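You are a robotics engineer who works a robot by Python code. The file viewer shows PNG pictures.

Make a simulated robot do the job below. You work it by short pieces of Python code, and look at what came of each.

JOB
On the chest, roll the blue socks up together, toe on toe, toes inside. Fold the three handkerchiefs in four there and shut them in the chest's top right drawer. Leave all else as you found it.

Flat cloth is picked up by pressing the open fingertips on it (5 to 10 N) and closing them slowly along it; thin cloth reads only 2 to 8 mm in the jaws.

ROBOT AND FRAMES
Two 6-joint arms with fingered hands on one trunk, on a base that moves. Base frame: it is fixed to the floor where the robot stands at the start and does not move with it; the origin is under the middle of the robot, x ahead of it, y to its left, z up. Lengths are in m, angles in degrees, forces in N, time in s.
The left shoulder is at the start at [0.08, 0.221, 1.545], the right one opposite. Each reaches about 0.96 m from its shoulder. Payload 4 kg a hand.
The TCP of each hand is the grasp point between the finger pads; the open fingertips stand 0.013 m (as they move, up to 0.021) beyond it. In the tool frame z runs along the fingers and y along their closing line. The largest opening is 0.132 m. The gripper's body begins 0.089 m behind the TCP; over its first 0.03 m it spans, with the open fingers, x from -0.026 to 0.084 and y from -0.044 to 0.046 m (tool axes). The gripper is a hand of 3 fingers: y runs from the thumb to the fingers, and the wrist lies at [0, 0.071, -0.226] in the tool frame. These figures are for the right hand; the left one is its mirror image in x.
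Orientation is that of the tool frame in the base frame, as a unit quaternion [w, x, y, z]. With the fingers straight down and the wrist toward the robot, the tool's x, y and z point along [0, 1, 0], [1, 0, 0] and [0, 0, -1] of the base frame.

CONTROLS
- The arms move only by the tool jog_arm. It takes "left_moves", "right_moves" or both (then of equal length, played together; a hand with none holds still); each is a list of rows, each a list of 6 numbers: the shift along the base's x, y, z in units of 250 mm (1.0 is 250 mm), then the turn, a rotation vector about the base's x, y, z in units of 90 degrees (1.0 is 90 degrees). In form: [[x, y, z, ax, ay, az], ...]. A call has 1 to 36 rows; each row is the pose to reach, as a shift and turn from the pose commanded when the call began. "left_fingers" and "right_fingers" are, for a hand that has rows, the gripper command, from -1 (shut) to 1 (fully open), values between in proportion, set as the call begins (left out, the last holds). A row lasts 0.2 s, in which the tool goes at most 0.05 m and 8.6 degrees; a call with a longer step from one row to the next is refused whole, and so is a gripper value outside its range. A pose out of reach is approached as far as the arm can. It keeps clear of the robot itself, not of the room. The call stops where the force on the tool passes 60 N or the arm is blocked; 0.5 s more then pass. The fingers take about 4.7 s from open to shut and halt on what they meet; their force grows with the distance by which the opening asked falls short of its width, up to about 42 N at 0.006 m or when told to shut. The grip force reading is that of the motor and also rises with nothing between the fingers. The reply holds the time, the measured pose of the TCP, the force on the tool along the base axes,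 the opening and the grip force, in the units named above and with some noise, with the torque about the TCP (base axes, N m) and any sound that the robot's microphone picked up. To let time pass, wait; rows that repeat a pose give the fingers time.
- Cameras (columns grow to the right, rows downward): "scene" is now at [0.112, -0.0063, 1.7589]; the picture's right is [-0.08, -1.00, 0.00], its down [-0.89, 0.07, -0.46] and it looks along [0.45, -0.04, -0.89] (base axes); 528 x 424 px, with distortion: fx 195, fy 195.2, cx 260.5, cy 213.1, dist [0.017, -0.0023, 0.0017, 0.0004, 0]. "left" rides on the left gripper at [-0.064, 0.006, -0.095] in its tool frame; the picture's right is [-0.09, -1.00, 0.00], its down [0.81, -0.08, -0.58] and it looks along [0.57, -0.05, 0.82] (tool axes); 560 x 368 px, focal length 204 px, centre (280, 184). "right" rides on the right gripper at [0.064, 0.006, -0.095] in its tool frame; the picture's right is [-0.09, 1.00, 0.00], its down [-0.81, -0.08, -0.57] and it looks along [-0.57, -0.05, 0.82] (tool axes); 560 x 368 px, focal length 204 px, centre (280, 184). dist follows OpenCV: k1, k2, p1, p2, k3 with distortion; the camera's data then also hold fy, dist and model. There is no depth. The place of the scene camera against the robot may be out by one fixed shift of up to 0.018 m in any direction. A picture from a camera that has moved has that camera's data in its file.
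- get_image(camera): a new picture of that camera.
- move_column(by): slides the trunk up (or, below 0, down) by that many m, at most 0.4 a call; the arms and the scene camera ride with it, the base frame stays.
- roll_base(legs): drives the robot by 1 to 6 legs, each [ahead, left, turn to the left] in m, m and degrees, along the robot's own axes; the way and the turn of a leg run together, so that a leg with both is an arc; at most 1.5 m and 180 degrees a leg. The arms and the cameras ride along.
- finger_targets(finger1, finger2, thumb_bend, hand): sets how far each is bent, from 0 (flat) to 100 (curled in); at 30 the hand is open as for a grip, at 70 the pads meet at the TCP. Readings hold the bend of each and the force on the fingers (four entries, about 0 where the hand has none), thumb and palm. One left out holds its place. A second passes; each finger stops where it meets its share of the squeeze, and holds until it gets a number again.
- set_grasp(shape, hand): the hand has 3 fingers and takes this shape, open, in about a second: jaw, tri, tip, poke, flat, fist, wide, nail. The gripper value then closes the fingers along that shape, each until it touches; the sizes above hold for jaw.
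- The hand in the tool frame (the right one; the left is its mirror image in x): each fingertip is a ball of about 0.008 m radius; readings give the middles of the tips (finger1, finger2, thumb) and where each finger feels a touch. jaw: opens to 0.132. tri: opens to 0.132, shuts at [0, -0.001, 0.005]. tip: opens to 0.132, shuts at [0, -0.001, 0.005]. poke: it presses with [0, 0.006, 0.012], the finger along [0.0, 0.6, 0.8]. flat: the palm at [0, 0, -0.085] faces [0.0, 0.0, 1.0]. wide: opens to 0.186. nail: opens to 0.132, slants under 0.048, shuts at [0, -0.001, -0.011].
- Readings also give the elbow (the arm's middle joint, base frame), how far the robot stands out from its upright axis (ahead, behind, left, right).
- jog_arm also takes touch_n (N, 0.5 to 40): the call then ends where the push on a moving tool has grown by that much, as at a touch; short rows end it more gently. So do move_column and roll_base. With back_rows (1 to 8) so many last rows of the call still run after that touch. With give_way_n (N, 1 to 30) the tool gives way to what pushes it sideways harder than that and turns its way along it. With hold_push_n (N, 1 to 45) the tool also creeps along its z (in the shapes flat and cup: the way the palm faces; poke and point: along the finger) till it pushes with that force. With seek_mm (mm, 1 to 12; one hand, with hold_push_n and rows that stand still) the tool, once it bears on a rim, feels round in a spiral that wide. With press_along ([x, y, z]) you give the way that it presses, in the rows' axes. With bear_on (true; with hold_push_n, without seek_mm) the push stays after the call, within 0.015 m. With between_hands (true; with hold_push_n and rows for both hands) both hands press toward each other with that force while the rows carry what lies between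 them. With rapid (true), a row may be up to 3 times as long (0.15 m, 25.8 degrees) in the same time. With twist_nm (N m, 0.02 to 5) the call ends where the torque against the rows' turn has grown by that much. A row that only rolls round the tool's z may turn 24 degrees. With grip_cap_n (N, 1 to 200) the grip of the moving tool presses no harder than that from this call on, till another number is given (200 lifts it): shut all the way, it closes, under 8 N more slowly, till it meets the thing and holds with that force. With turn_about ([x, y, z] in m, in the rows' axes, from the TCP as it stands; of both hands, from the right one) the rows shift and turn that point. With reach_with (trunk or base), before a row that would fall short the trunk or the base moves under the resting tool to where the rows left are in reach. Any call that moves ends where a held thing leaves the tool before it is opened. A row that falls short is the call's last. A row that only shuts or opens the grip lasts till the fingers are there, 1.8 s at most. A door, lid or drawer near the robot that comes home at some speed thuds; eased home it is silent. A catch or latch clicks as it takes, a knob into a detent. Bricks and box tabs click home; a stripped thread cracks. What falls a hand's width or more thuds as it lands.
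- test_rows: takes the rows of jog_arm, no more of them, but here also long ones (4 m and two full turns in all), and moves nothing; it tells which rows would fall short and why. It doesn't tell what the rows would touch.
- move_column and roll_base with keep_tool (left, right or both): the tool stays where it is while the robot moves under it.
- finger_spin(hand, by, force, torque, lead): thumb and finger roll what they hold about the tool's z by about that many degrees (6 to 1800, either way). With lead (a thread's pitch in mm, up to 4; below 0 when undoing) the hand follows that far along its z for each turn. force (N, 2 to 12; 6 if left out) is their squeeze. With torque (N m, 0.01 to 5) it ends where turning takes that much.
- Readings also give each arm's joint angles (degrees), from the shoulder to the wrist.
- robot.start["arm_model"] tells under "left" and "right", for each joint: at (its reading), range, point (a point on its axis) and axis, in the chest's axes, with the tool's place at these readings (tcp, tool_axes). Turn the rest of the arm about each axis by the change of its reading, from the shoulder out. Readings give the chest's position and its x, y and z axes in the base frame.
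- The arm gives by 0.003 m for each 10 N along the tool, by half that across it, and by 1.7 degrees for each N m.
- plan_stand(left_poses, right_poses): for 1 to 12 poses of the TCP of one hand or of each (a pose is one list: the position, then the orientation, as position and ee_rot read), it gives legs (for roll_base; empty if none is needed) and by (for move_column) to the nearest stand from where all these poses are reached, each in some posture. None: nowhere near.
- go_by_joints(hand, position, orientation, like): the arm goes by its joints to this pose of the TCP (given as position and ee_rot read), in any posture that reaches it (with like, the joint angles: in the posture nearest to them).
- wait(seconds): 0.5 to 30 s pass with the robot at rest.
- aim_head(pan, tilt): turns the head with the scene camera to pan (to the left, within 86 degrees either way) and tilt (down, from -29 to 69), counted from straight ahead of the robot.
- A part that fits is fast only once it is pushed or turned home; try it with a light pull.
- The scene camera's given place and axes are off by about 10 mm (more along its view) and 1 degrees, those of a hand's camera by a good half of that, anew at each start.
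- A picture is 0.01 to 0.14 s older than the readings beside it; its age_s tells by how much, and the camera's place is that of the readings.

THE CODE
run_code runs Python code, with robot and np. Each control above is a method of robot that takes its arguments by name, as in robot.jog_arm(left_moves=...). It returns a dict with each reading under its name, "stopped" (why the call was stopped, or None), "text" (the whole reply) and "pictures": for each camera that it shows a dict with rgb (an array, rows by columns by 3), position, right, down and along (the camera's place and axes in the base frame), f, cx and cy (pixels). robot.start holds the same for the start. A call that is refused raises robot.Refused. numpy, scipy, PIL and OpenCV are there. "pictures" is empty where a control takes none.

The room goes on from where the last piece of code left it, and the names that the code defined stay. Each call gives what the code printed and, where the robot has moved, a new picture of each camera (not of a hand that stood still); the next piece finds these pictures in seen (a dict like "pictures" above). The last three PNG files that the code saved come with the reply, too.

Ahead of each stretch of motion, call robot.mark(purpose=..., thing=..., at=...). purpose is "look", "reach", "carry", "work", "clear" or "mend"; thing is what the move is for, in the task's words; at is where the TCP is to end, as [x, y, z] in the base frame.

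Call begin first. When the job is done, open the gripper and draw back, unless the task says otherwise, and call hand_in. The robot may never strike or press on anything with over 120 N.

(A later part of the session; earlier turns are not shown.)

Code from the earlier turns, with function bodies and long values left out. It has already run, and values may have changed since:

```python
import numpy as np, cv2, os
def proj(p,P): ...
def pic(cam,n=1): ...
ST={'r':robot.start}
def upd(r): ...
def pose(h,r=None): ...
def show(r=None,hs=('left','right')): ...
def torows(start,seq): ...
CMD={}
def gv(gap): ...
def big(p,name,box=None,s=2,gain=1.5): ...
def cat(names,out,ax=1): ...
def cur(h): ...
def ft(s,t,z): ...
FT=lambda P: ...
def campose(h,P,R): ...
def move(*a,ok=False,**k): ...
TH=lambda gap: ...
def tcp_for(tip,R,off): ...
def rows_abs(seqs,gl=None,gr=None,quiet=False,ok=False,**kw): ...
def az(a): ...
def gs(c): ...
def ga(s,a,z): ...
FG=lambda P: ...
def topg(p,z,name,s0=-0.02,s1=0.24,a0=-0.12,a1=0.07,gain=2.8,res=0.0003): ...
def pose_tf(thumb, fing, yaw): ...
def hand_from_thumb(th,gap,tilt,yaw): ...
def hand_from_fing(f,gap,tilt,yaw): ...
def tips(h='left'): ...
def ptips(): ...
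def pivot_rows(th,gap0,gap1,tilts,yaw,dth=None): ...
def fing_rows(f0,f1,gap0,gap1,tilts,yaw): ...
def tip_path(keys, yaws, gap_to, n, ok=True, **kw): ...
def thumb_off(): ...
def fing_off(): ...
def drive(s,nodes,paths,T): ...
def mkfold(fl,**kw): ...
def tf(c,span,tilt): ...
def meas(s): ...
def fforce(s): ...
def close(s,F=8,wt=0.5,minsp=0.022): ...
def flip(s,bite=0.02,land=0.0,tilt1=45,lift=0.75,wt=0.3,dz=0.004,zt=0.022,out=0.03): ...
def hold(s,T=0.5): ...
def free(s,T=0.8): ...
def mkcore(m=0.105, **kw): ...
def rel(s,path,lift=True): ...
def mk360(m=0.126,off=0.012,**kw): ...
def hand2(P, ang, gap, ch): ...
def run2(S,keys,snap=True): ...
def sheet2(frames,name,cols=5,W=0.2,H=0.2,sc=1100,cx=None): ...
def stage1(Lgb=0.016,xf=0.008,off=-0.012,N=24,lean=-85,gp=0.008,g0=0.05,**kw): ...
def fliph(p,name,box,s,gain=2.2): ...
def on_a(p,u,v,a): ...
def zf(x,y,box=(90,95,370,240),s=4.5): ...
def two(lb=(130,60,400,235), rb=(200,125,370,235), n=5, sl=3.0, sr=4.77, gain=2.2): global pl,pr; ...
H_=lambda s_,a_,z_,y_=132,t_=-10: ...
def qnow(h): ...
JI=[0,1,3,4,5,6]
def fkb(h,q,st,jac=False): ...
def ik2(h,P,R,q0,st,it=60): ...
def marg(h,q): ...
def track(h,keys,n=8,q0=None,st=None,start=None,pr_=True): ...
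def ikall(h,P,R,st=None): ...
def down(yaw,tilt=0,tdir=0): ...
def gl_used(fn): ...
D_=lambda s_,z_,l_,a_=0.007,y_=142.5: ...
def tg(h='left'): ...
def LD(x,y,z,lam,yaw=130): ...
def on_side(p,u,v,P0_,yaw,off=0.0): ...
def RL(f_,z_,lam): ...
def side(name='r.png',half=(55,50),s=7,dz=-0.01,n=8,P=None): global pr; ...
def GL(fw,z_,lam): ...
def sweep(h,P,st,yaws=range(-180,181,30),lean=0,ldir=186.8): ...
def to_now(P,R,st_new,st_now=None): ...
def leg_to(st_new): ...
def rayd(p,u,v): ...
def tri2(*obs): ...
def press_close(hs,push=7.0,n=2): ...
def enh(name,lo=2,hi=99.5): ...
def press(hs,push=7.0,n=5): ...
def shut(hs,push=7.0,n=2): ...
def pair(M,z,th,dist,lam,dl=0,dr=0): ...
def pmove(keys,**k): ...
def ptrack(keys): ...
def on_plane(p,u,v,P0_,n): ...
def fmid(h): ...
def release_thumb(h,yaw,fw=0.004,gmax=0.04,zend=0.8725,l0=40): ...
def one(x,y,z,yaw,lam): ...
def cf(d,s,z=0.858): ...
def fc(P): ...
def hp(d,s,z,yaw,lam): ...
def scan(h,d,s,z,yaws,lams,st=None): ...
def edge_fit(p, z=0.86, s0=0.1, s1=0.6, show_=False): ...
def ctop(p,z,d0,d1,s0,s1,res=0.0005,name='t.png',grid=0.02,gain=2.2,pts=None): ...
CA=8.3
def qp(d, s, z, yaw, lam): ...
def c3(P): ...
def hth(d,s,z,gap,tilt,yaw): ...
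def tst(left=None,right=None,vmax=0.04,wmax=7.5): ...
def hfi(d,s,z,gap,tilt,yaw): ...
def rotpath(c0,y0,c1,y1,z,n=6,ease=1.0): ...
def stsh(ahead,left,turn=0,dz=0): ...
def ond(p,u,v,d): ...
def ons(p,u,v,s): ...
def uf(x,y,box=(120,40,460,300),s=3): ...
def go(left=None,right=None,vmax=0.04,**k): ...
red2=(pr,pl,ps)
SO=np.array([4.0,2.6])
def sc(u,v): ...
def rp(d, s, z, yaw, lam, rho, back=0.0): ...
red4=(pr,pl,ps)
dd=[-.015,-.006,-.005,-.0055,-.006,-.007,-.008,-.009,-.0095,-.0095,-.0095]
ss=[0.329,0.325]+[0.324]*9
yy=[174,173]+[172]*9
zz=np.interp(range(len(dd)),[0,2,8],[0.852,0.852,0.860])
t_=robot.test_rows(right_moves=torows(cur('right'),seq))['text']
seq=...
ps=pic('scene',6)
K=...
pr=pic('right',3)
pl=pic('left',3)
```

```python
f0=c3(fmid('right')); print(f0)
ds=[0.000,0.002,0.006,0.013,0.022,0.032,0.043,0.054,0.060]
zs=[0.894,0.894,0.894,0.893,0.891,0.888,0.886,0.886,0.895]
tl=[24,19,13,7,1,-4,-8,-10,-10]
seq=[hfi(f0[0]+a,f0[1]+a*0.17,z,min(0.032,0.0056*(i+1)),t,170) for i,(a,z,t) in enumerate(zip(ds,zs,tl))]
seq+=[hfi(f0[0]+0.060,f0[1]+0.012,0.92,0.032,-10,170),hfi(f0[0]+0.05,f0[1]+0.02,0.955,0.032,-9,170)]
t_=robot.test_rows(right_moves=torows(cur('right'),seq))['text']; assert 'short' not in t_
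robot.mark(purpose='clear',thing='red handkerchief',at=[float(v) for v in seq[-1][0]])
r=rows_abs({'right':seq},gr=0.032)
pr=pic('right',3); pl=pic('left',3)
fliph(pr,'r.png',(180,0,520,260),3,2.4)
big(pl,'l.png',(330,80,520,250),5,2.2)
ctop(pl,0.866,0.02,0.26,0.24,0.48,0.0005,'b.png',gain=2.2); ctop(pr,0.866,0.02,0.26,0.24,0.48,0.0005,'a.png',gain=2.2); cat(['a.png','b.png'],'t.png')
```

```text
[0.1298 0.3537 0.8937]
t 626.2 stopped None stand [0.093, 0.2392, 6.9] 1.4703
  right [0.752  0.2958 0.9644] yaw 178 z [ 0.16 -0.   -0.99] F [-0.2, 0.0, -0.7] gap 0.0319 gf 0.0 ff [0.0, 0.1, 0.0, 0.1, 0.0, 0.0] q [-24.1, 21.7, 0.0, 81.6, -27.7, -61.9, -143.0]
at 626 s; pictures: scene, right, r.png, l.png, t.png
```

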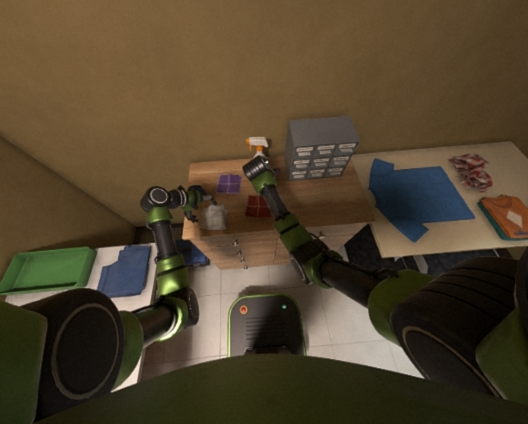

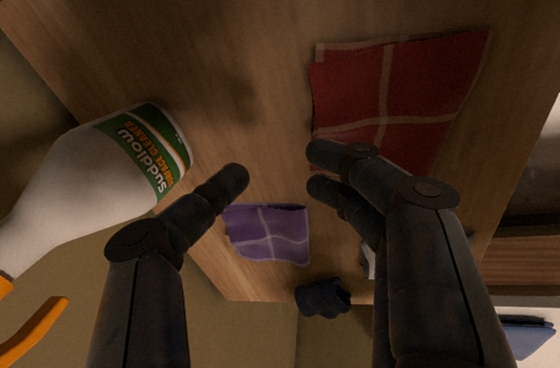

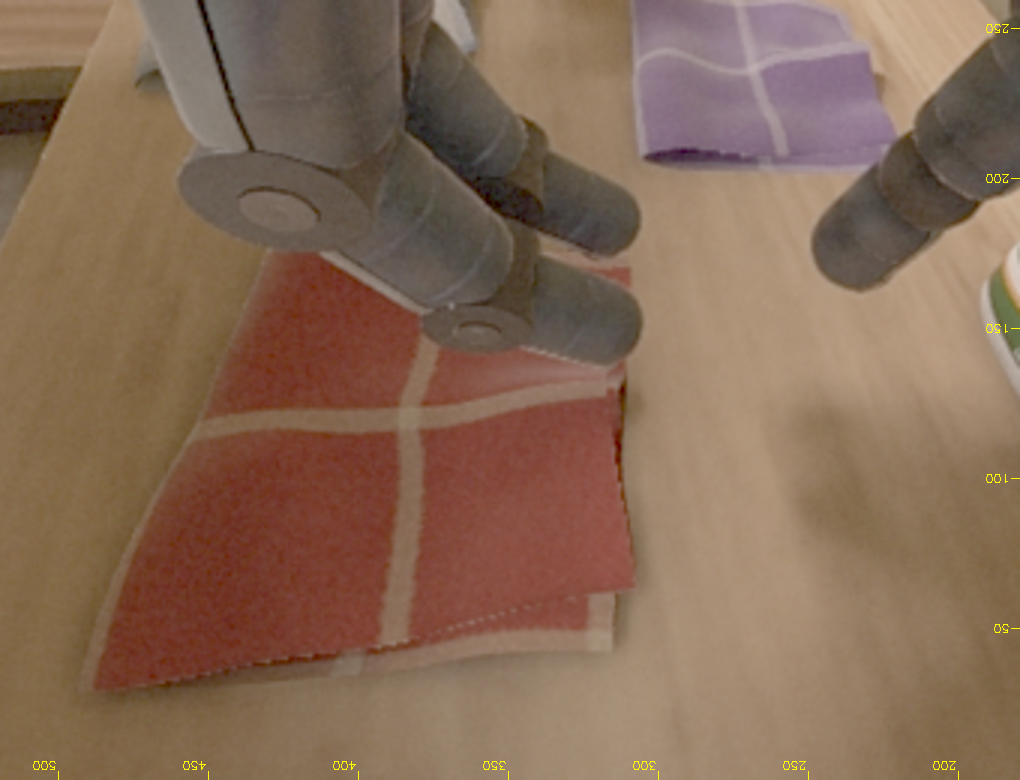

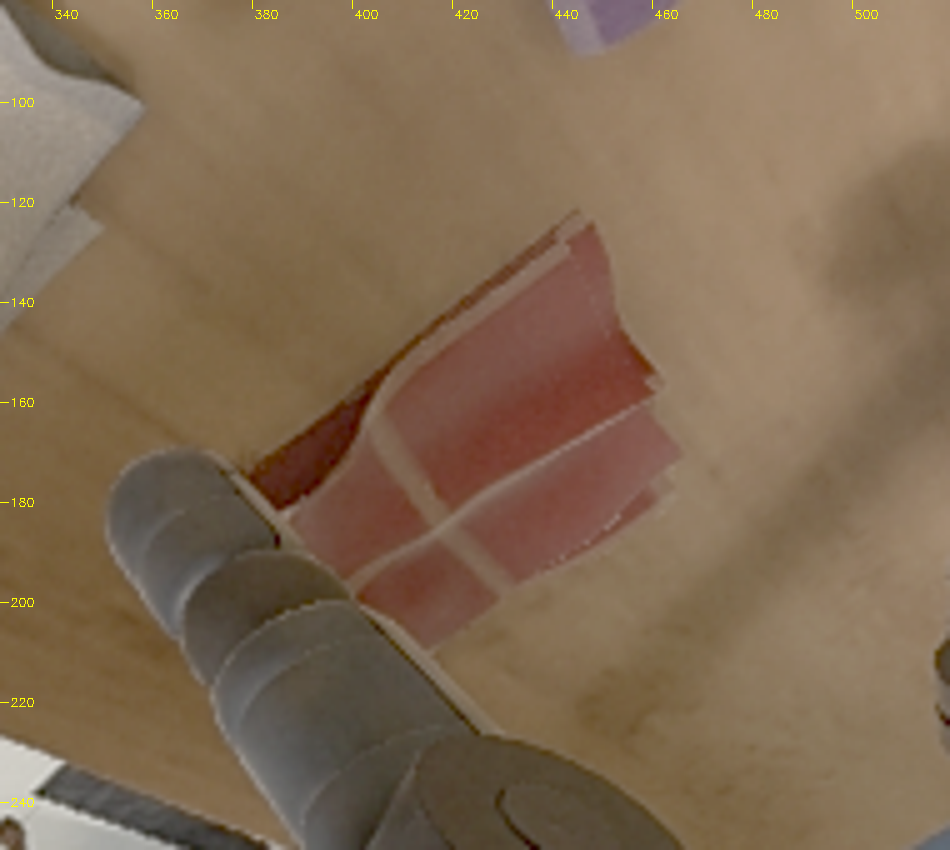

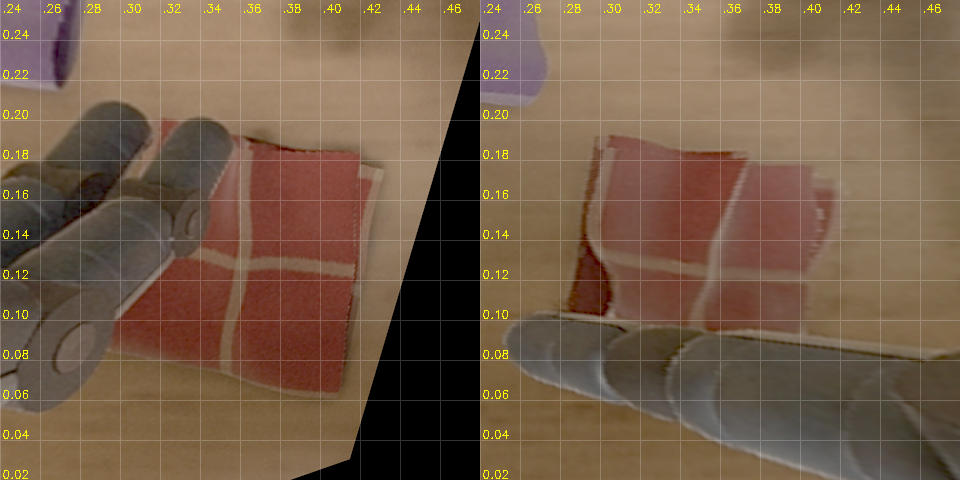

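```python
big(red2[0],'a.png',(320,250,400,320),7,2.4); big(red4[0],'b.png',(400,100,460,210),5,2.0); cat(['a.png','b.png'],'k.png')
ps=pic('scene',8); big(ps,'s.png',(200,200,380,290),6,1.8)
big(red4[2],'s2.png',(200,200,380,290),6,1.8)
```

```text
at 626 s; pictures: k.png, s.png, s2.png
```

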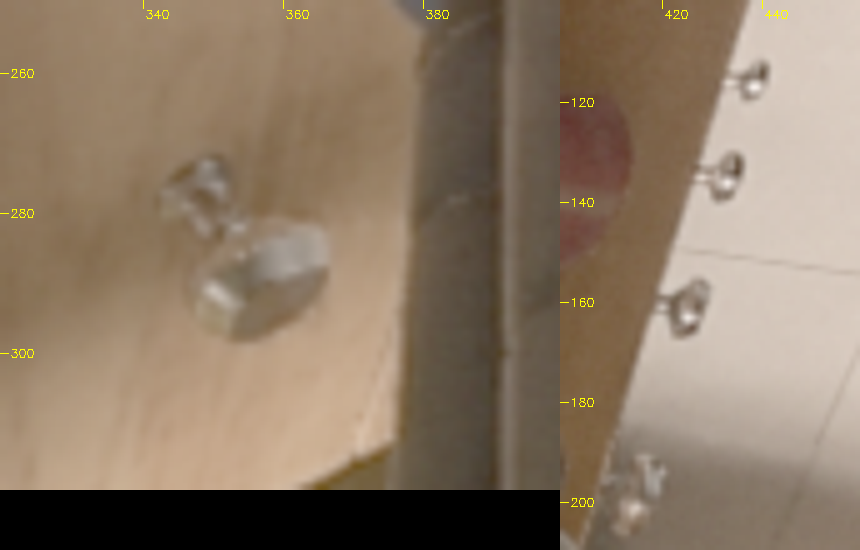

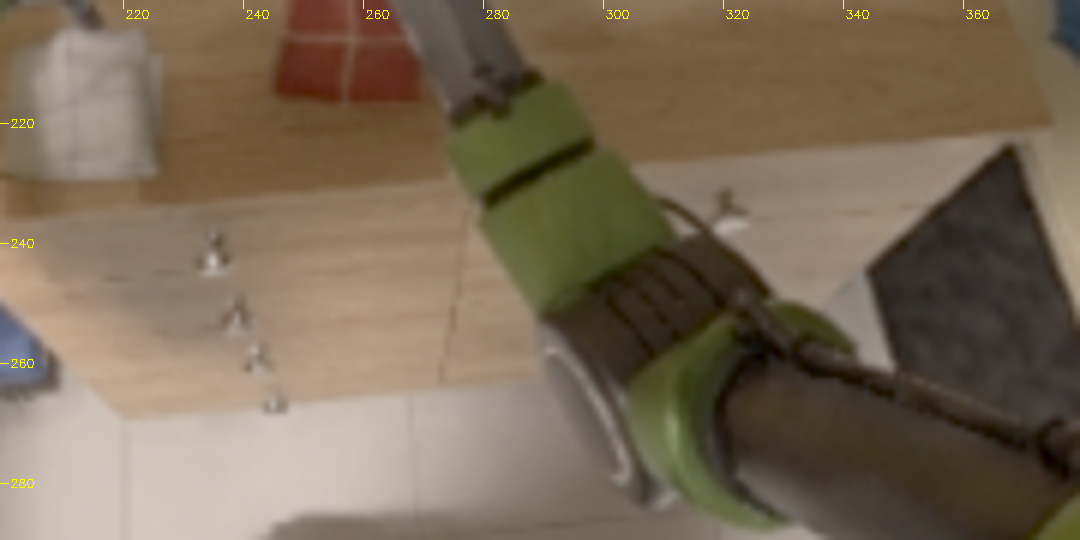

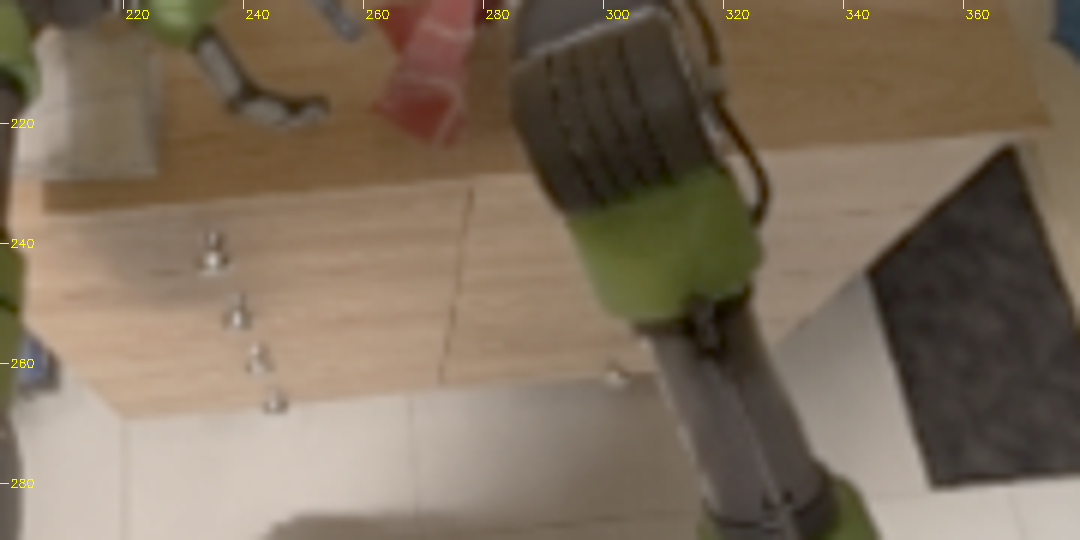

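```python
def S(u,v): return (ps,u-SO[0],v-SO[1])
X,e=tri2((red2[0],356.5,288.5),S(234.7,242.7)); print('left head',c3(X),e, 'in red4', proj(red4[0],X))
dk=c3(X)[0]
Xb,e=tri2((red2[0],347,277),S(234.7,238.8)); print('left base',c3(Xb),e)
for d in (dk,-0.02,-0.015):
    print(d,'left',ond(red2[0],356.5,288.5,d),'scene left',ond(*S(234.7,242.7),d),'scene right',ond(*S(321,235.8),d), 'rows',[ond(*S(*uv),d)[2] for uv in [(238.8,252.5),(242,260),(245,266.5)]])
for uv in [(425,161),(433,135),(438,116)]: print(ond(red4[0],*uv,dk))
# gaps between the fronts, seen in the right camera
big(red2[0],'r.png',(270,0,560,368),3,2.4)
for d in (0.012,0.016): print(d,'split top',ond(red2[0],293,175,d),'cross',ond(red2[0],428,136,d),'row line',ond(red2[0],465,20,d))
```

```text
left head [-0.0055  0.2294  0.7515] [0.0017, 0.0017] in red4 [[414.596  200.4332]]
left base [0.015  0.2304 0.7539] [0.001, 0.001]
-0.0055 left [-0.0055  0.2254  0.7495] scene left [-0.0055  0.2303  0.7563] scene right [-0.0055  0.6738  0.7361] rows [np.float64(0.5866), np.float64(0.4164), np.float64(0.2263)]
-0.02 left [-0.02    0.2596  0.7646] scene left [-0.02    0.2352  0.7963] scene right [-0.02    0.6596  0.777 ] rows [np.float64(0.6339), np.float64(0.471), np.float64(0.2891)]
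-0.015 left [-0.015   0.2478  0.7594] scene left [-0.015   0.2336  0.7825] scene right [-0.015   0.6645  0.7629] rows [np.float64(0.6176), np.float64(0.4522), np.float64(0.2674)]
[-0.0055  0.5263  1.1663]
[-0.0055  0.5276  1.167 ]
[-0.0055  0.5289  1.1691]
0.012 split top [0.012  0.4491 0.8346] cross [0.012  0.4518 0.671 ] row line [0.012  0.5537 0.6699]
0.016 split top [0.016  0.4466 0.8331] cross [0.016  0.4493 0.6653] row line [0.016  0.5538 0.6642]
at 626 s; pictures: r.png
```

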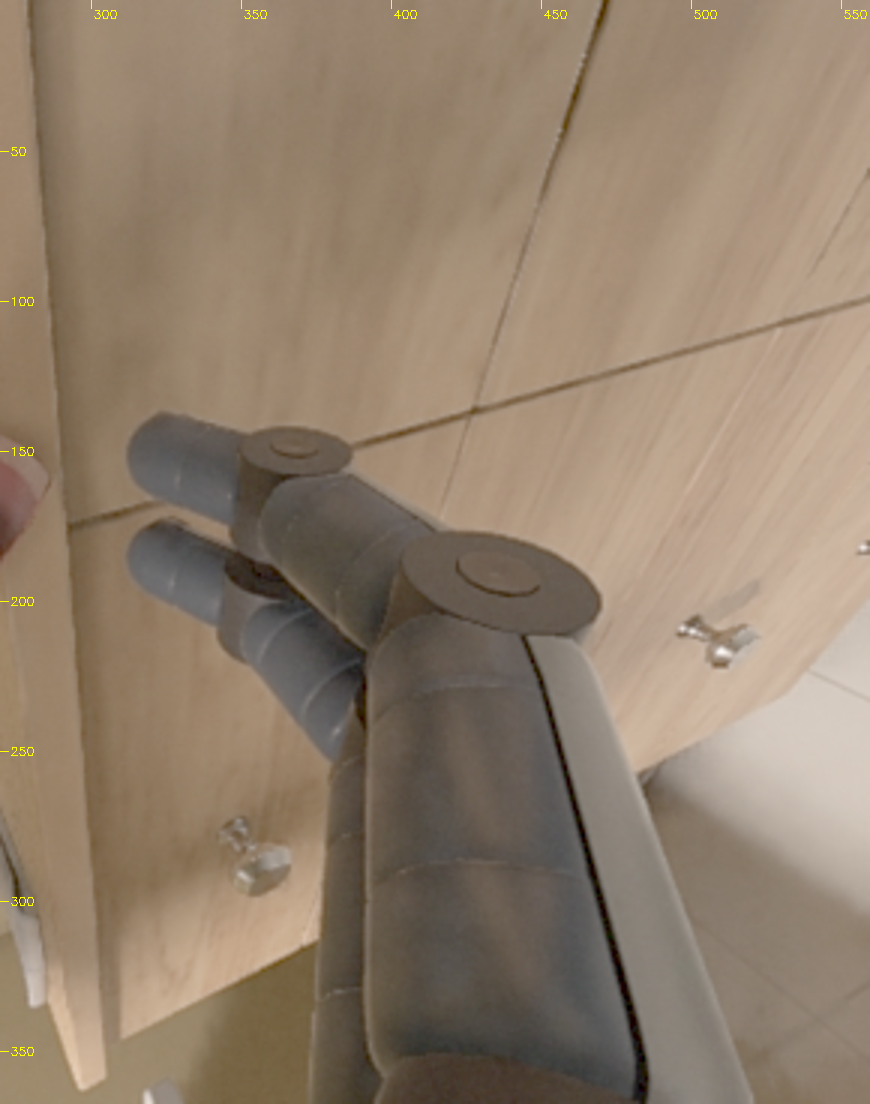

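```python
print(ST['r']['text'][-900:])
def chk(h,keys,st,q0=None,n=5):
    P,R=keys[0]
    sols=[q0] if q0 is not None else ikall(h,P,R,st)[:3]
    best=None
    for q in sols:
        o=track(h,keys,n=n,q0=q,st=st,start=keys[0],pr_=False)
        sc_=(max(x[1] for x in o),min(x[2] for x in o))
        if best is None or (sc_[0]<0.002,sc_[1])>(best[0][0]<0.002,best[0][1]): best=(sc_,o)
    if best is None: return 'none'
    (e,m),o=best
    return 'err %.3f m %.0f %s -> %s'%(e,m,np.round(o[0][0][JI]).astype(int),np.round(o[-1][0][JI]).astype(int))
for turn,back,dz in [(0,0,0),(-18,0,0),(-18,-0.02,-0.06),(-12,-0.04,-0.06),(0,-0.08,-0.08)]:
    st=stsh(back,0,turn,dz); print('==',turn,back,dz)
    for rho in (-62,-75):
        print(' pull',rho,chk('right',[rp(d,0.667,0.751,90,0,rho) for d in (0.003,-0.08,-0.16,-0.21,-0.26)],st))
```

```text
87.4, 113.2]
left_elbow: [0.203, 0.492, 1.098]
right_position: [0.752, 0.2958, 0.9644]
right_ee_rot: [0.056, -0.693, 0.716, -0.056]
right_wrist_force: [-0.2, 0.0, -0.7]
right_torque: [-0.01, -0.05, 0.0]
right_finger_gap: 0.0319
right_gripper_force: 0.0
right_shape: jaw
right_bend: [60.0, 61.0, 61.0]
right_finger forces: [0.0, 0.1, 0.0, 0.1, 0.0, 0.0]
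right_fingertips: [[0.0122, 0.0241, 0.005], [-0.0123, 0.0233, 0.0051], [-0.0004, -0.0242, 0.0036]]
right_joint angles: [-24.1, 21.7, 0.0, 81.6, -27.7, -61.9, -143.0]
right_elbow: [0.351, 0.121, 1.136]
right joints allow a turn about the tool's z of: [110.0, -20.0]
trunk travel left (down, up): [-0.723, 0.117]
robot x, y, heading: [0.093, 0.2392, 6.9]
stands out: [0.72, 0.29, 0.39, 0.32]
chest position: [0.0995, 0.2423, 1.4703]
chest axes: [[0.9927, 0.121, -0.0025], [-0.121, 0.9927, -0.0007], [0.0024, 0.001, 1.0]]
head pan, tilt: [-4.5, 62.8]
== 0 0 0
 pull -62 err 0.000 m -137 [  11  -16   68 -113  -32   20] -> [ 155  -27   74 -301  -91  114]
 pull -75 err 0.000 m -136 [  12  -10   51 -139  -44   55] -> [ 159  -17   56 -300  -98  114]
== -18 0 0
 pull -62 err 0.000 m -109 [ -13   -6   59 -105  -36   15] -> [  97  -33   76 -273  -63  118]
 pull -75 err 0.000 m -121 [ -13    0   40 -131  -48   50] -> [ 122  -25   59 -285  -86  114]
== -18 -0.02 -0.06
 pull -62 err 0.000 m -83 [-14 -10  75 -87 -35  -6] -> [  56  -41   92 -247  -32  121]
 pull -75 err 0.000 m -103 [ -13   -7   63 -117  -39   31] -> [  95  -35   79 -267  -70  126]
== -12 -0.04 -0.06
 pull -62 err 0.000 m -92 [ -7 -10  76 -88 -35  -6] -> [  72  -41   92 -256  -39  126]
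 pull -75 err 0.000 m -107 [  -7   -8   64 -118  -39   32] -> [ 107  -35   79 -271  -75  126]
== 0 -0.08 -0.08
 pull -62 err 0.000 m -105 [  7 -13  82 -83 -32 -13] -> [  96  -42   97 -269  -49  133]
 pull -75 err 0.000 m -109 [   8  -11   71 -116  -35   28] -> [ 120  -36   85 -273  -76  131]
at 626 s; pictures: none, as the robot has not moved
```

```python
def kp(d,s,z,psi,pitch=15,azim=0,back=0.0):
    # hand pointing at the chest (pitch down, azim to the left), psi: fingers below (0), right (90), above (180), left (270)
    zt=az(CA+azim)*np.cos(np.radians(pitch))-np.array([0,0,np.sin(np.radians(pitch))])
    rt=az(CA+azim-90); dn=np.cross(zt,rt); dn=dn*np.sign(-dn[2])
    y=dn*np.cos(np.radians(psi))+rt*np.sin(np.radians(psi)); R=np.stack([np.cross(y,zt),y,zt],1)
    return (cf(d,s,z)-zt*(0.005+back),R)
for turn,back,dz in [(0,0,0),(0,0,-0.08),(-12,-0.02,0),(-12,-0.03,-0.06)]:
    st=stsh(back,0,turn,dz); print('==',turn,back,dz)
    for psi,pt in [(45,25),(90,15),(90,28),(120,15),(150,10),(180,5)]:
        print(' psi',psi,pt,chk('right',[kp(d,0.667,0.751,psi,pt) for d in (0.003,-0.08,-0.16,-0.21,-0.26)],st))
```

```text
== 0 0 0
 psi 45 25 err 0.000 m -17 [ 45   0  38 106 -84  -4] -> [ 124   -4   43   36 -128  -18]
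 psi 90 15 err 0.000 m -12 [ 47   2  38  83 -81 -40] -> [ 119   -4   45   21 -117  -66]
 psi 90 28 err 0.000 m -7 [ 44  -6  59  73 -77 -16] -> [ 114  -13   66   22 -118  -52]
 psi 120 15 err 0.000 m -11 [ 44  -6  56  68 -68 -48] -> [ 118  -12   62   18 -106  -88]
 psi 150 10 err 0.000 m -16 [ 40 -10  61  62 -50 -67] -> [ 123  -16   66   21  -93 -115]
 psi 180 5 err 0.000 m -26 [ 33 -12  61  70 -25 -94] -> [ 133  -17   65   31  -83 -148]
== 0 0 -0.08
 psi 45 25 err 0.000 m -27 [ 45 -13  71 103 -79  16] -> [ 124  -17   74   49 -142   -1]
 psi 90 15 err 0.000 m -19 [ 47 -11  71  80 -84 -20] -> [ 119  -16   75   26 -134  -58]
 psi 90 28 err 0.000 m -16 [ 44 -14  83  71 -81   0] -> [ 114  -21   88   26 -131  -45]
 psi 120 15 err 0.000 m -11 [ 44 -15  81  63 -75 -33] -> [ 118  -21   85   20 -121  -82]
 psi 150 10 err 0.000 m -16 [ 40 -18  84  53 -58 -51] -> [ 123  -24   89   22 -106 -110]
 psi 180 5 err 0.000 m -26 [ 33 -21  85  47 -33 -67] -> [ 133  -26   88   31  -96 -141]
== -12 -0.02 0
 psi 45 25 err 0.000 m -5 [ 21  11  22 117 -79 -11] -> [  93  -10   48   56 -120   -9]
 psi 90 15 err 0.000 m 4 [ 23  13  22  93 -74 -45] -> [  89   -9   50   39 -111  -55]
 psi 90 28 err 0.000 m 6 [ 21   2  51  79 -68 -14] -> [  83  -17   69   40 -109  -38]
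 psi 120 15 err 0.000 m 16 [ 21   2  47  74 -60 -46] -> [ 86 -16  65  34 -99 -75]
 psi 150 10 err 0.000 m 18 [ 17  -2  53  65 -42 -62] -> [  89  -20   69   35  -84 -102]
 psi 180 5 err 0.000 m 10 [ 10  -4  53  69 -18 -85] -> [  97  -23   68   44  -71 -136]
== -12 -0.03 -0.06
 psi 45 25 err 0.000 m -9 [ 20  -3  57 113 -70   9] -> [  90  -20   72   67 -124    6]
 psi 90 15 err 0.000 m -4 [ 22  -1  57  88 -73 -23] -> [  86  -18   72   46 -119  -44]
 psi 90 28 err 0.000 m -0 [ 20  -4  70  75 -70   0] -> [  79  -24   86   46 -115  -28]
 psi 120 15 err 0.000 m 9 [ 20  -5  68  67 -63 -31] -> [  83  -23   83   38 -106  -66]
 psi 150 10 err 0.000 m 22 [ 16  -8  72  54 -48 -45] -> [ 85 -27  86  37 -90 -93]
 psi 180 5 err 0.000 m 15 [  9 -10  72  40 -25 -54] -> [  92  -30   86   45  -76 -125]
at 626 s; pictures: none, as the robot has not moved
```

```python
for turn,back,dz in [(-12,-0.02,0),(-12,-0.03,-0.06),(0,-0.06,-0.08),(-6,-0.05,-0.08)]:
    st=stsh(back,0,turn,dz); print('==',turn,back,dz)
    print(' pull',chk('right',[kp(d,0.667,0.751,175,6) for d in (0.003,-0.08,-0.16,-0.21,-0.25,-0.28)],st))
    for s in (0.14,0.25,0.36): print(' pinch',s,chk('right',[kp(d,s,0.858,180,20) for d in (-0.05,-0.01)],st))
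    for yw,l0,l1,s0,s1 in [(-90,-5,-35,0.85,0.73),(-90,-5,-35,0.72,0.60),(-90,5,10,0.49,0.59),(90,-5,-35,0.49,0.60),(0,-5,-20,0.53,0.53)]:
        print(' lay',yw,s0,s1,chk('right',[qp(-0.115,s0,0.81,yw,l0),qp(-0.115,s1,0.712,yw,l1)],st))
    print(' left purple',chk('left',[hp(0.283,0.207,0.877,132,0),hp(0.15,0.27,0.877,135,0),hp(0.03,0.28,0.877,138,0)],st))
    print(' left red',chk('left',[hp(0.13,0.36,0.877,126,0),hp(0.03,0.36,0.877,135,0)],st))
```

```text
== -12 -0.02 0
 pull err 0.000 m 2 [ 11  -4  54  65 -22 -78] -> [ 105  -22   68   37  -77 -134]
 pinch 0.14 err 0.000 m 29 [-78  18  57 -30 -65  75] -> [-74  22  51 -30 -61  72]
 pinch 0.25 err 0.000 m 36 [-71   1  79 -27 -66  65] -> [-66   5  75 -26 -63  61]
 pinch 0.36 err 0.000 m 48 [-59 -12  93 -24 -61  54] -> [-54  -8  89 -22 -59  48]
 lay -90 0.85 0.73 err 0.000 m 6 [  32   15   69   25 -109   48] -> [  1   0  70   5 -71  74]
 lay -90 0.72 0.6 err 0.000 m 10 [  18    2   86   31 -105   62] -> [-21  -2  72   5 -69  95]
 lay -90 0.49 0.59 err 0.000 m 25 [-11  -7  93  45 -89  86] -> [  8   3  63  45 -90  58]
 lay 90 0.49 0.6 err 0.000 m 14 [ -35   -4   92  -33 -101  -71] -> [   4    0   69   -5  -68 -106]
 lay 0 0.53 0.53 err 0.000 m -8 [ -19    1   87    4 -123    7] -> [-20  -5  77   2 -92   7]
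 left purple err 0.000 m 21 [ 12  35  47  34 -57 121] -> [ -3  -7 105  18 -62 151]
 left red err 0.000 m 12 [ -7  13  82  24 -62 142] -> [-14  -2 100  13 -60 160]
== -12 -0.03 -0.06
 pull err 0.000 m 7 [ 10 -10  73  43 -29 -53] -> [ 100  -29   86   38  -83 -125]
 pinch 0.14 err 0.000 m 30 [-77  16  71 -28 -74  68] -> [-73  19  66 -27 -71  65]
 pinch 0.25 err 0.000 m 38 [-69   0  90 -25 -75  59] -> [-65   4  86 -24 -72  55]
 pinch 0.36 err 0.000 m 44 [-58 -13 103 -22 -70  48] -> [-53  -8  99 -20 -68  43]
 lay -90 0.85 0.73 err 0.000 m -2 [  31   15   79   28 -117   54] -> [  1  -3  83   5 -82  75]
 lay -90 0.72 0.6 err 0.000 m 1 [  17    2   95   33 -114   68] -> [-20  -4  85   5 -80  96]
 lay -90 0.49 0.59 err 0.000 m 17 [-11  -6 102  45 -96  93] -> [  8   0  77  46 -98  67]
 lay 90 0.49 0.6 err 0.000 m 6 [ -34   -3  101  -34 -109  -78] -> [   4   -2   82   -5  -79 -106]
 lay 0 0.53 0.53 err 0.000 m -18 [ -19    2   96    4 -133    7] -> [ -20   -6   89    2 -103    7]
 left purple err 0.000 m 18 [ 12  35  57  31 -66 127] -> [ -2  -5 112  17 -72 154]
 left red err 0.000 m 10 [ -7  15  89  22 -70 145] -> [-14   0 107  12 -69 162]
== 0 -0.06 -0.08
 pull err 0.000 m -10 [ 26 -13  80  42 -34 -54] -> [ 117  -29   90   36  -89 -126]
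 pinch 0.14 err 0.000 m 36 [-66  12  79 -27 -79  67] -> [-62  16  75 -27 -76  64]
 pinch 0.25 err 0.000 m 37 [-59  -3  97 -25 -78  59] -> [-54   1  93 -24 -76  55]
 pinch 0.36 err 0.000 m 38 [-47 -16 109 -22 -73  48] -> [-41 -11 106 -20 -71  42]
 lay -90 0.85 0.73 err 0.000 m -7 [  45   14   84   27 -122   53] -> [ 16  -6  90   5 -86  73]
 lay -90 0.72 0.6 err 0.000 m -3 [  32    1  100   33 -118   68] -> [ -7  -8  92   5 -84  95]
 lay -90 0.49 0.59 err 0.000 m 13 [   3   -9  108   46 -100   94] -> [  22   -3   84   46 -102   68]
 lay 90 0.49 0.6 err 0.000 m 4 [ -21   -6  107  -35 -111  -80] -> [  19   -5   89   -5  -83 -109]
 lay 0 0.53 0.53 err 0.000 m -21 [  -6   -1  102    3 -136    6] -> [  -6  -10   96    2 -106    5]
 left purple none
 left red err 0.000 m 12 [-19  27  73  23 -68 144] -> [-24  12  96  13 -70 160]
== -6 -0.05 -0.08
 pull err 0.000 m -0 [ 18 -12  79  40 -33 -50] -> [ 107  -31   91   37  -86 -123]
 pinch 0.14 err 0.000 m 36 [-71  14  76 -27 -78  66] -> [-67  18  72 -26 -75  63]
 pinch 0.25 err 0.000 m 37 [-64  -1  95 -25 -78  58] -> [-59   3  91 -24 -75  54]
 pinch 0.36 err 0.000 m 39 [-52 -14 108 -21 -73  47] -> [-47  -9 104 -19 -71  42]
 lay -90 0.85 0.73 err 0.000 m -6 [  38   15   83   28 -121   55] -> [  8  -4  88   5 -86  74]
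 lay -90 0.72 0.6 err 0.000 m -2 [  24    2   99   33 -117   70] -> [-14  -5  89   5 -84  96]
 lay -90 0.49 0.59 err 0.000 m 14 [ -5  -7 106  46 -99  95] -> [  15   -1   82   46 -101   69]
 lay 90 0.49 0.6 err 0.000 m 4 [ -28   -3  105  -35 -111  -80] -> [  11   -3   87   -5  -83 -108]
 lay 0 0.53 0.53 err 0.000 m -21 [ -12    1  100    4 -136    7] -> [ -13   -8   94    2 -106    6]
 left purple err 0.000 m 17 [  5  45  43  31 -61 126] -> [ -9   3 108  17 -74 155]
 left red err 0.000 m 11 [-13  22  82  22 -71 145] -> [-19   7 103  13 -72 161]
at 626 s; pictures: none, as the robot has not moved
```

```python
st=stsh(-0.025,0,-13,0)
robot.mark(purpose='reach',thing='top right drawer',at=[float(v) for v in cf(0.0,0.667,0.751)])
r=upd(robot.roll_base(legs=[[-0.025,0.0,-13.0]])); CMD.clear(); show()
print(c3(pose('left')[0]),c3(pose('right')[0]))
ps=pic('scene',8); big(ps,'s.png',(120,120,360,300),4.5,1.8)
print(proj(ps,cf(-0.006,0.667,0.751))+SO)
```

```text
t 627.9 stopped None stand [0.0678, 0.2392, -5.9] 1.4703
  left [0.6182 0.4123 0.9545] yaw 116 z [ 0.1  -0.19 -0.98] F [-0.4, 0.0, -0.4] gap 0.0899 gf 0.0 ff [0.0, 0.0, 0.1, 0.0, 0.0, 0.0] q [15.3, 3.1, 0.0, 103.7, 49.5, -87.4, 113.2]
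  right [0.7216 0.1496 0.9653] yaw 165 z [ 0.15 -0.04 -0.99] F [-0.2, 0.1, -0.4] gap 0.0319 gf 0.1 ff [0.0, 0.0, 0.0, 0.1, 0.1, 0.1] q [-24.2, 21.7, 0.0, 81.7, -27.7, -62.0, -143.0]
[0.0871 0.2428 0.9545] [0.1515 0.5177 0.9653]
[[296.2753 221.4698]]
at 628 s; pictures: scene, right, left, s.png
```

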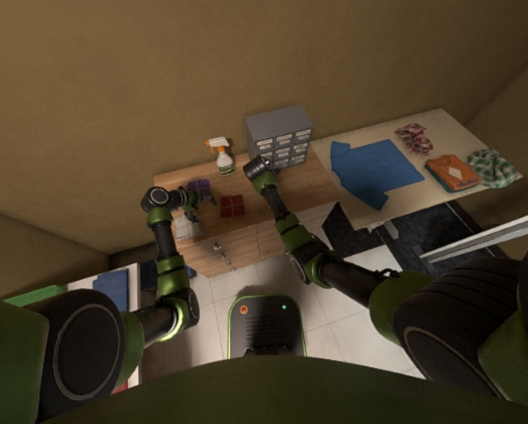

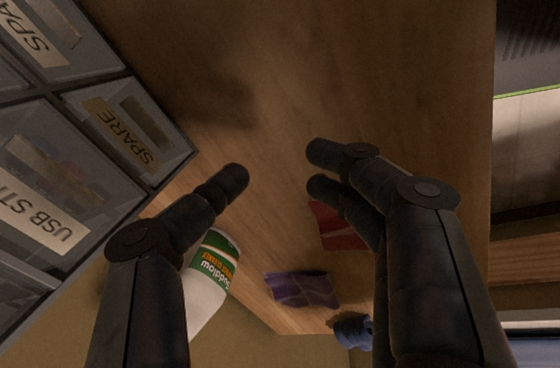

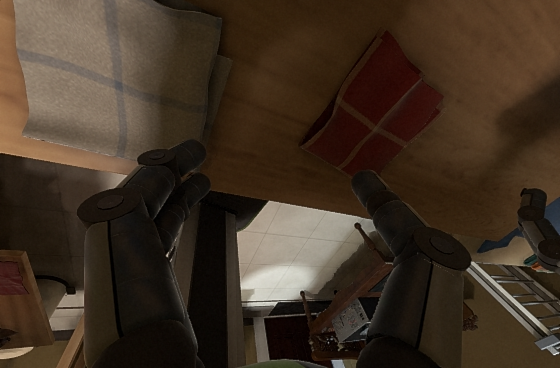

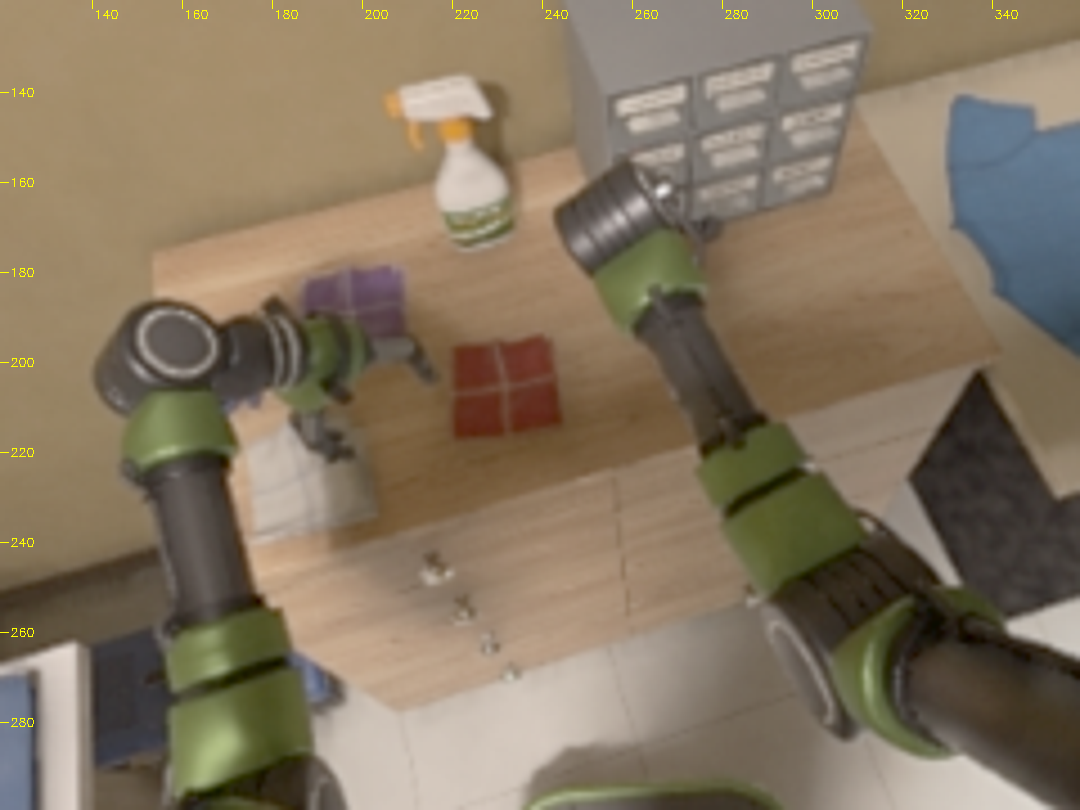

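```python
pl=pic('left',3); pr=pic('right',3)
ctop(pl,0.864,-0.03,0.22,0.05,0.47,0.0005,'a.png',gain=2.2); ctop(pr,0.862,-0.03,0.30,0.30,0.62,0.0005,'b.png',gain=2.2)
print(c3(pose('right')[0]))
KR=[hp(0.07,0.57,0.965,120,4),hp(-0.02,0.625,0.94,72,-4),hp(-0.075,0.655,0.87,35,-28),kp(-0.085,0.667,0.80,195,32),kp(-0.065,0.667,0.758,180,10)]
o=track('right',KR); print(tst(None,KR))
for P,R in KR: print(c3(P),'cam',c3(P+R@np.array([0.084,0,-0.095])))
```

```text
[0.1515 0.5177 0.9653]
   right [0.649 0.086 0.965] [ -23   18   89  -40  -88 -117] err 0.000 dq 4 margin 27 elbow [0.27 0.06 1.12] wrist [0.6  0.15 1.19]
   right [0.567 0.019 0.94 ] [ -13   12   94  -38 -113  -86] err 0.000 dq 4 margin 2 elbow [0.24 0.03 1.11] wrist [0.58 0.07 1.17]
   right [ 0.517 -0.019  0.87 ] [   4   -3  100  -10 -105  -55] err 0.000 dq 4 margin 2 elbow [0.15 0.01 1.09] wrist [ 0.49 -0.05  1.1 ]
   right [ 0.505 -0.033  0.803] [  7 -20  95  -3 -54 -30] err 0.000 dq 7 margin 15 elbow [0.04 0.03 1.11] wrist [ 0.35 -0.04  0.98]
   right [ 0.524 -0.03   0.759] [ 15 -14  68  47 -26 -67] err 0.000 dq 11 margin 46 elbow [0.08 0.03 1.1 ] wrist [ 0.32 -0.06  0.87]
every row is in reach
[0.07  0.57  0.965] cam [-0.0061  0.6063  1.0598]
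[-0.02   0.625  0.94 ] cam [-0.1019  0.6053  1.0348]
[-0.075  0.655  0.87 ] cam [-0.1597  0.6118  0.9539]
[-0.0892  0.667   0.8026] cam [-0.1813  0.5859  0.8346]
[-0.0699  0.667   0.7589] cam [-0.1635  0.583   0.7754]
at 628 s; pictures: scene, a.png, b.png
```

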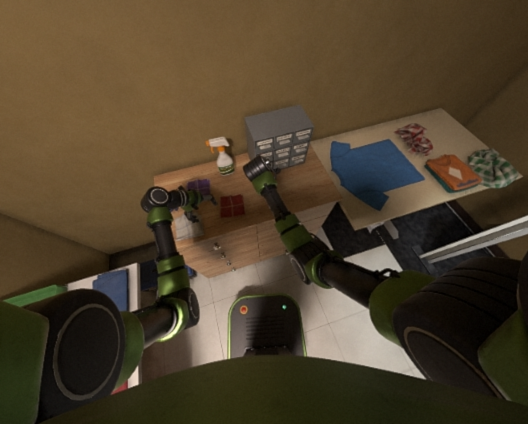

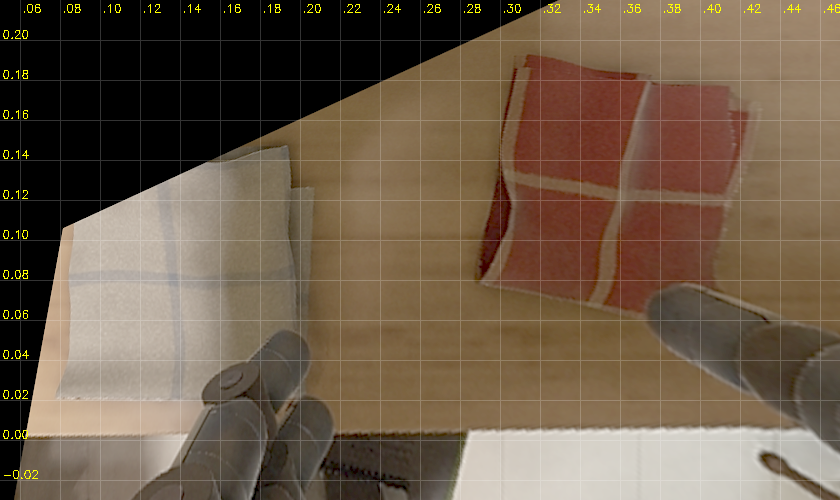

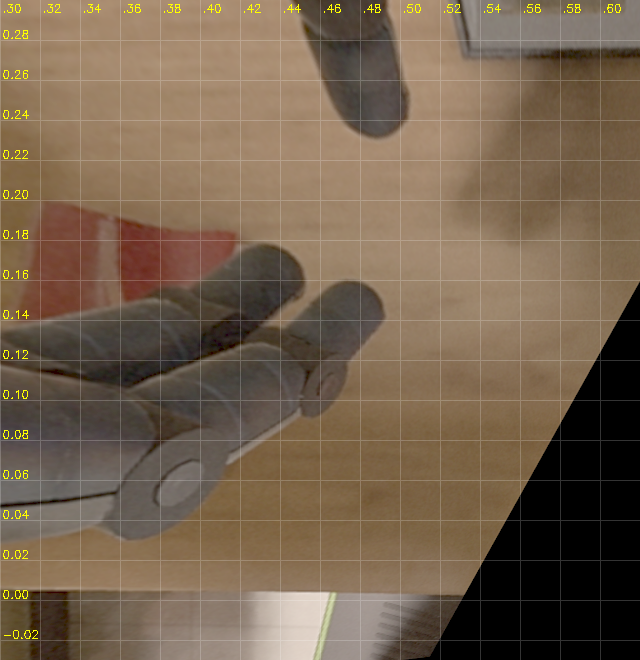

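```python
KR=[hp(0.07,0.57,0.965,120,0),hp(-0.02,0.625,0.94,72,-12),hp(-0.075,0.655,0.87,35,-32),kp(-0.085,0.667,0.80,195,32),kp(-0.06,0.667,0.756,180,8)]
KL=[hp(0.10,0.27,0.955,107,10),hp(0.12,0.31,0.95,105,6),hp(0.14,0.35,0.935,103,2),hp(0.145,0.360,0.905,102,0),hp(0.145,0.360,0.883,102,0)]
robot.mark(purpose='reach',thing='top right drawer (knob) and red handkerchief',at=[float(v) for v in KR[-1][0]])
r=go(KL,KR,0.045,wmax=8.2,gl=0.068,gr=0.06)
pr=pic('right',4); pl=pic('left',2); kn1=pr
big(pr,'r.png',(130,40,430,280),3.5,2.2); big(pl,'l.png',(80,0,480,300),2.2,2.2)
print([c3(t) for t in tips('right')], proj(pr,cf(-0.006,0.667,0.751)))
```

```text
t 633.9 stopped None stand [0.0677, 0.2393, -5.9] 1.4703
  left [0.6923 0.3039 0.8825] yaw 111 z [ 0. -0. -1.] F [-0.3, 0.4, 0.1] gap 0.0672 gf 0.2 ff [0.1, 0.1, 0.0, 0.1, 0.0, 0.0] q [-3.7, 18.6, 0.0, 74.7, 35.4, -73.8, 115.6]
  right [ 0.5288 -0.03    0.7563] yaw 8 z [ 0.98  0.14 -0.14] F [1.6, 0.9, 0.6] gap 0.0591 gf 0.0 ff [0.1, 0.0, 0.0, 0.1, 0.0, 0.0] q [15.4, -13.0, 0.0, 65.7, 53.8, -23.9, -74.0]
[array([-0.0555,  0.655 ,  0.7925]), array([-0.0553,  0.6803,  0.7926]), array([-0.0661,  0.6675,  0.716 ])] [[284.4578 138.2698]]
at 634 s; pictures: scene, right, left, r.png, l.png
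```

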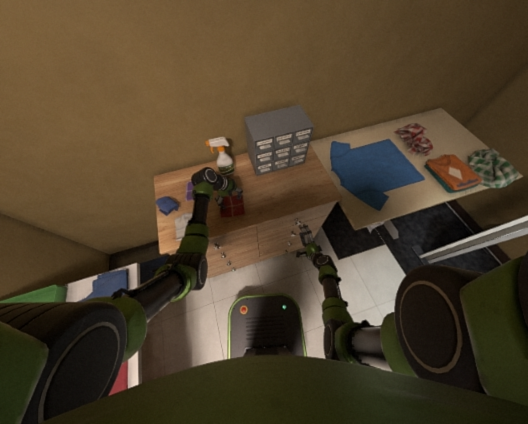

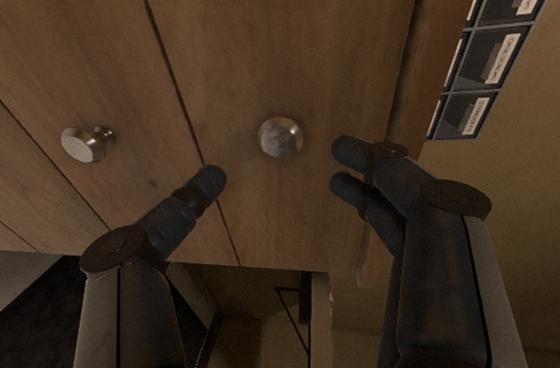

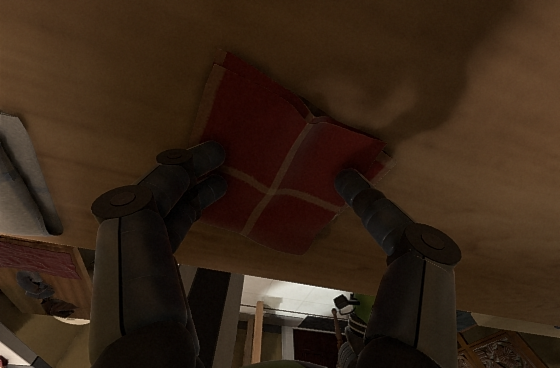

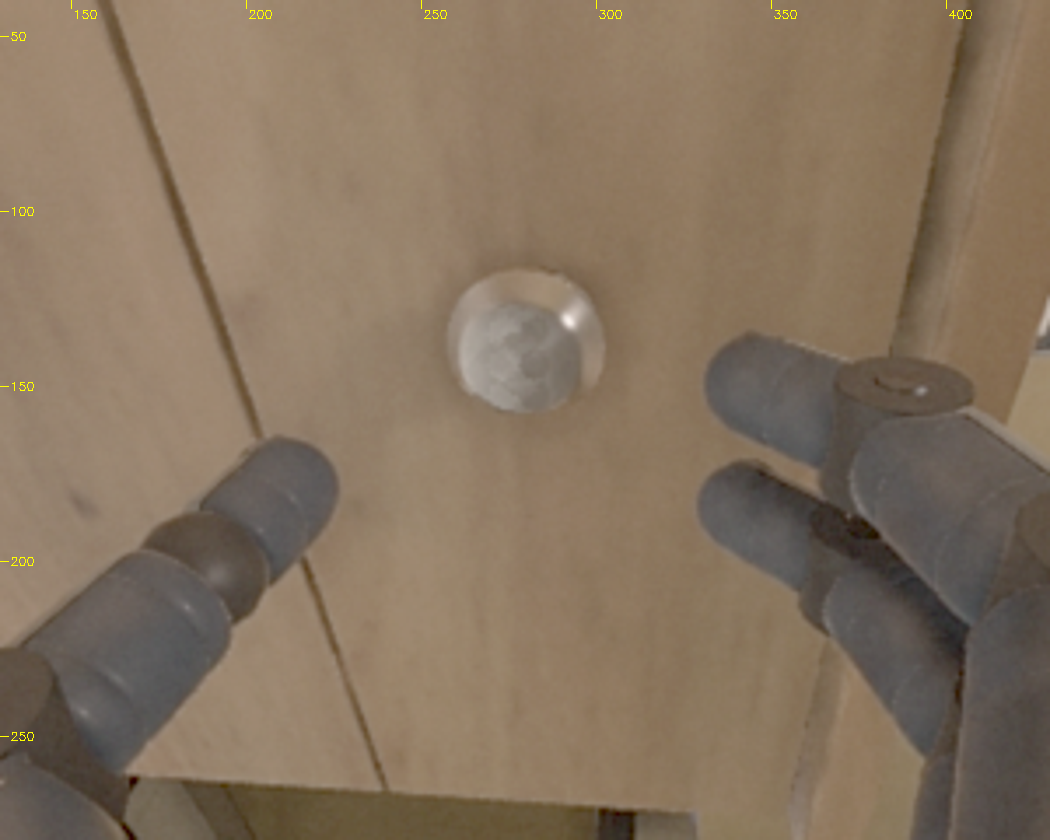

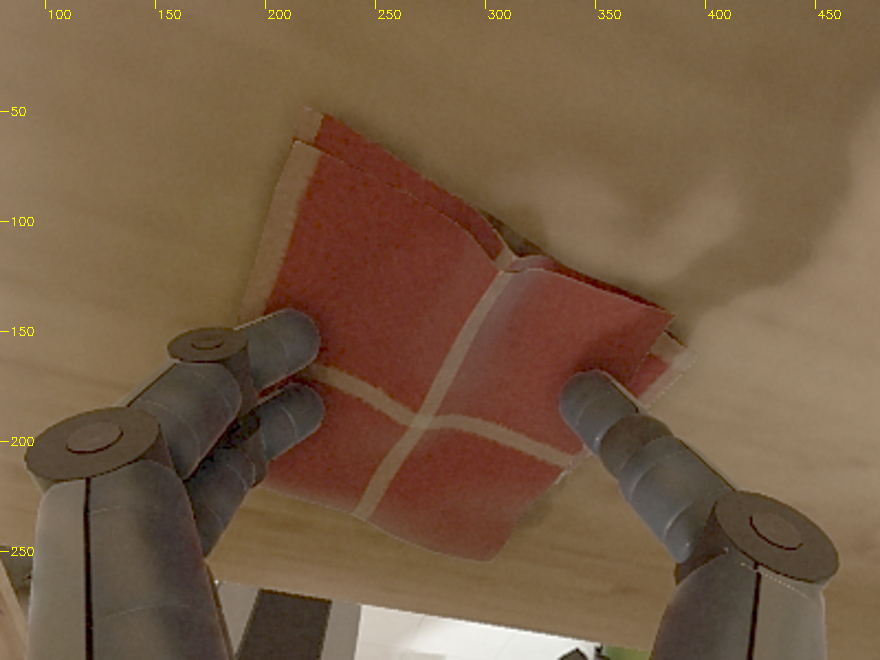

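```python
print(proj(pr,np.array(tips('right'))))
for d in (-0.01,-0.005,0.0):
    a=ond(pr,279.8,136.5,d); l=ond(pr,257.3,136.5,d); r_=ond(pr,302.3,136.5,d); print(d,a,'dia',np.linalg.norm(l-r_).round(4),'2nd',ond(pr,83.5,144,d))
ps=pic('scene',8); big(ps,'s.png',(270,200,330,260),12,1.8)
for d in (0.012,0.016,0.02): print(d,'row gap',ond(pr,200,150,d),ond(pr,161,0,d),'top',ond(pr,394,80,d),'right end',ond(pr,240,266,d),'base2',ond(pr,104,133,d))
```

```text
[[347.9622 151.8372]
 [343.9619 189.3876]
 [213.5835 181.6937]]
-0.01 [-0.01    0.6637  0.7481] dia 0.0353 2nd [-0.01    0.6646  0.5627]
-0.005 [-0.005   0.6658  0.7472] dia 0.0364 2nd [-0.005   0.6667  0.5556]
0.0 [0.     0.6678 0.7463] dia 0.0376 2nd [0.     0.6687 0.5484]
0.012 row gap [0.012 0.684 0.663] [0.012  0.5736 0.6727] top [0.012  0.6335 0.83  ] right end [0.012  0.8809 0.662 ] base2 [0.012  0.6627 0.5649]
0.016 row gap [0.016  0.6859 0.6603] [0.016  0.573  0.6703] top [0.016  0.6342 0.8313] right end [0.016  0.8875 0.6593] base2 [0.016  0.6641 0.56  ]
0.02 row gap [0.02   0.6878 0.6577] [0.02   0.5723 0.6679] top [0.02   0.6349 0.8326] right end [0.02   0.894  0.6567] base2 [0.02   0.6656 0.5551]
at 634 s; pictures: s.png
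```

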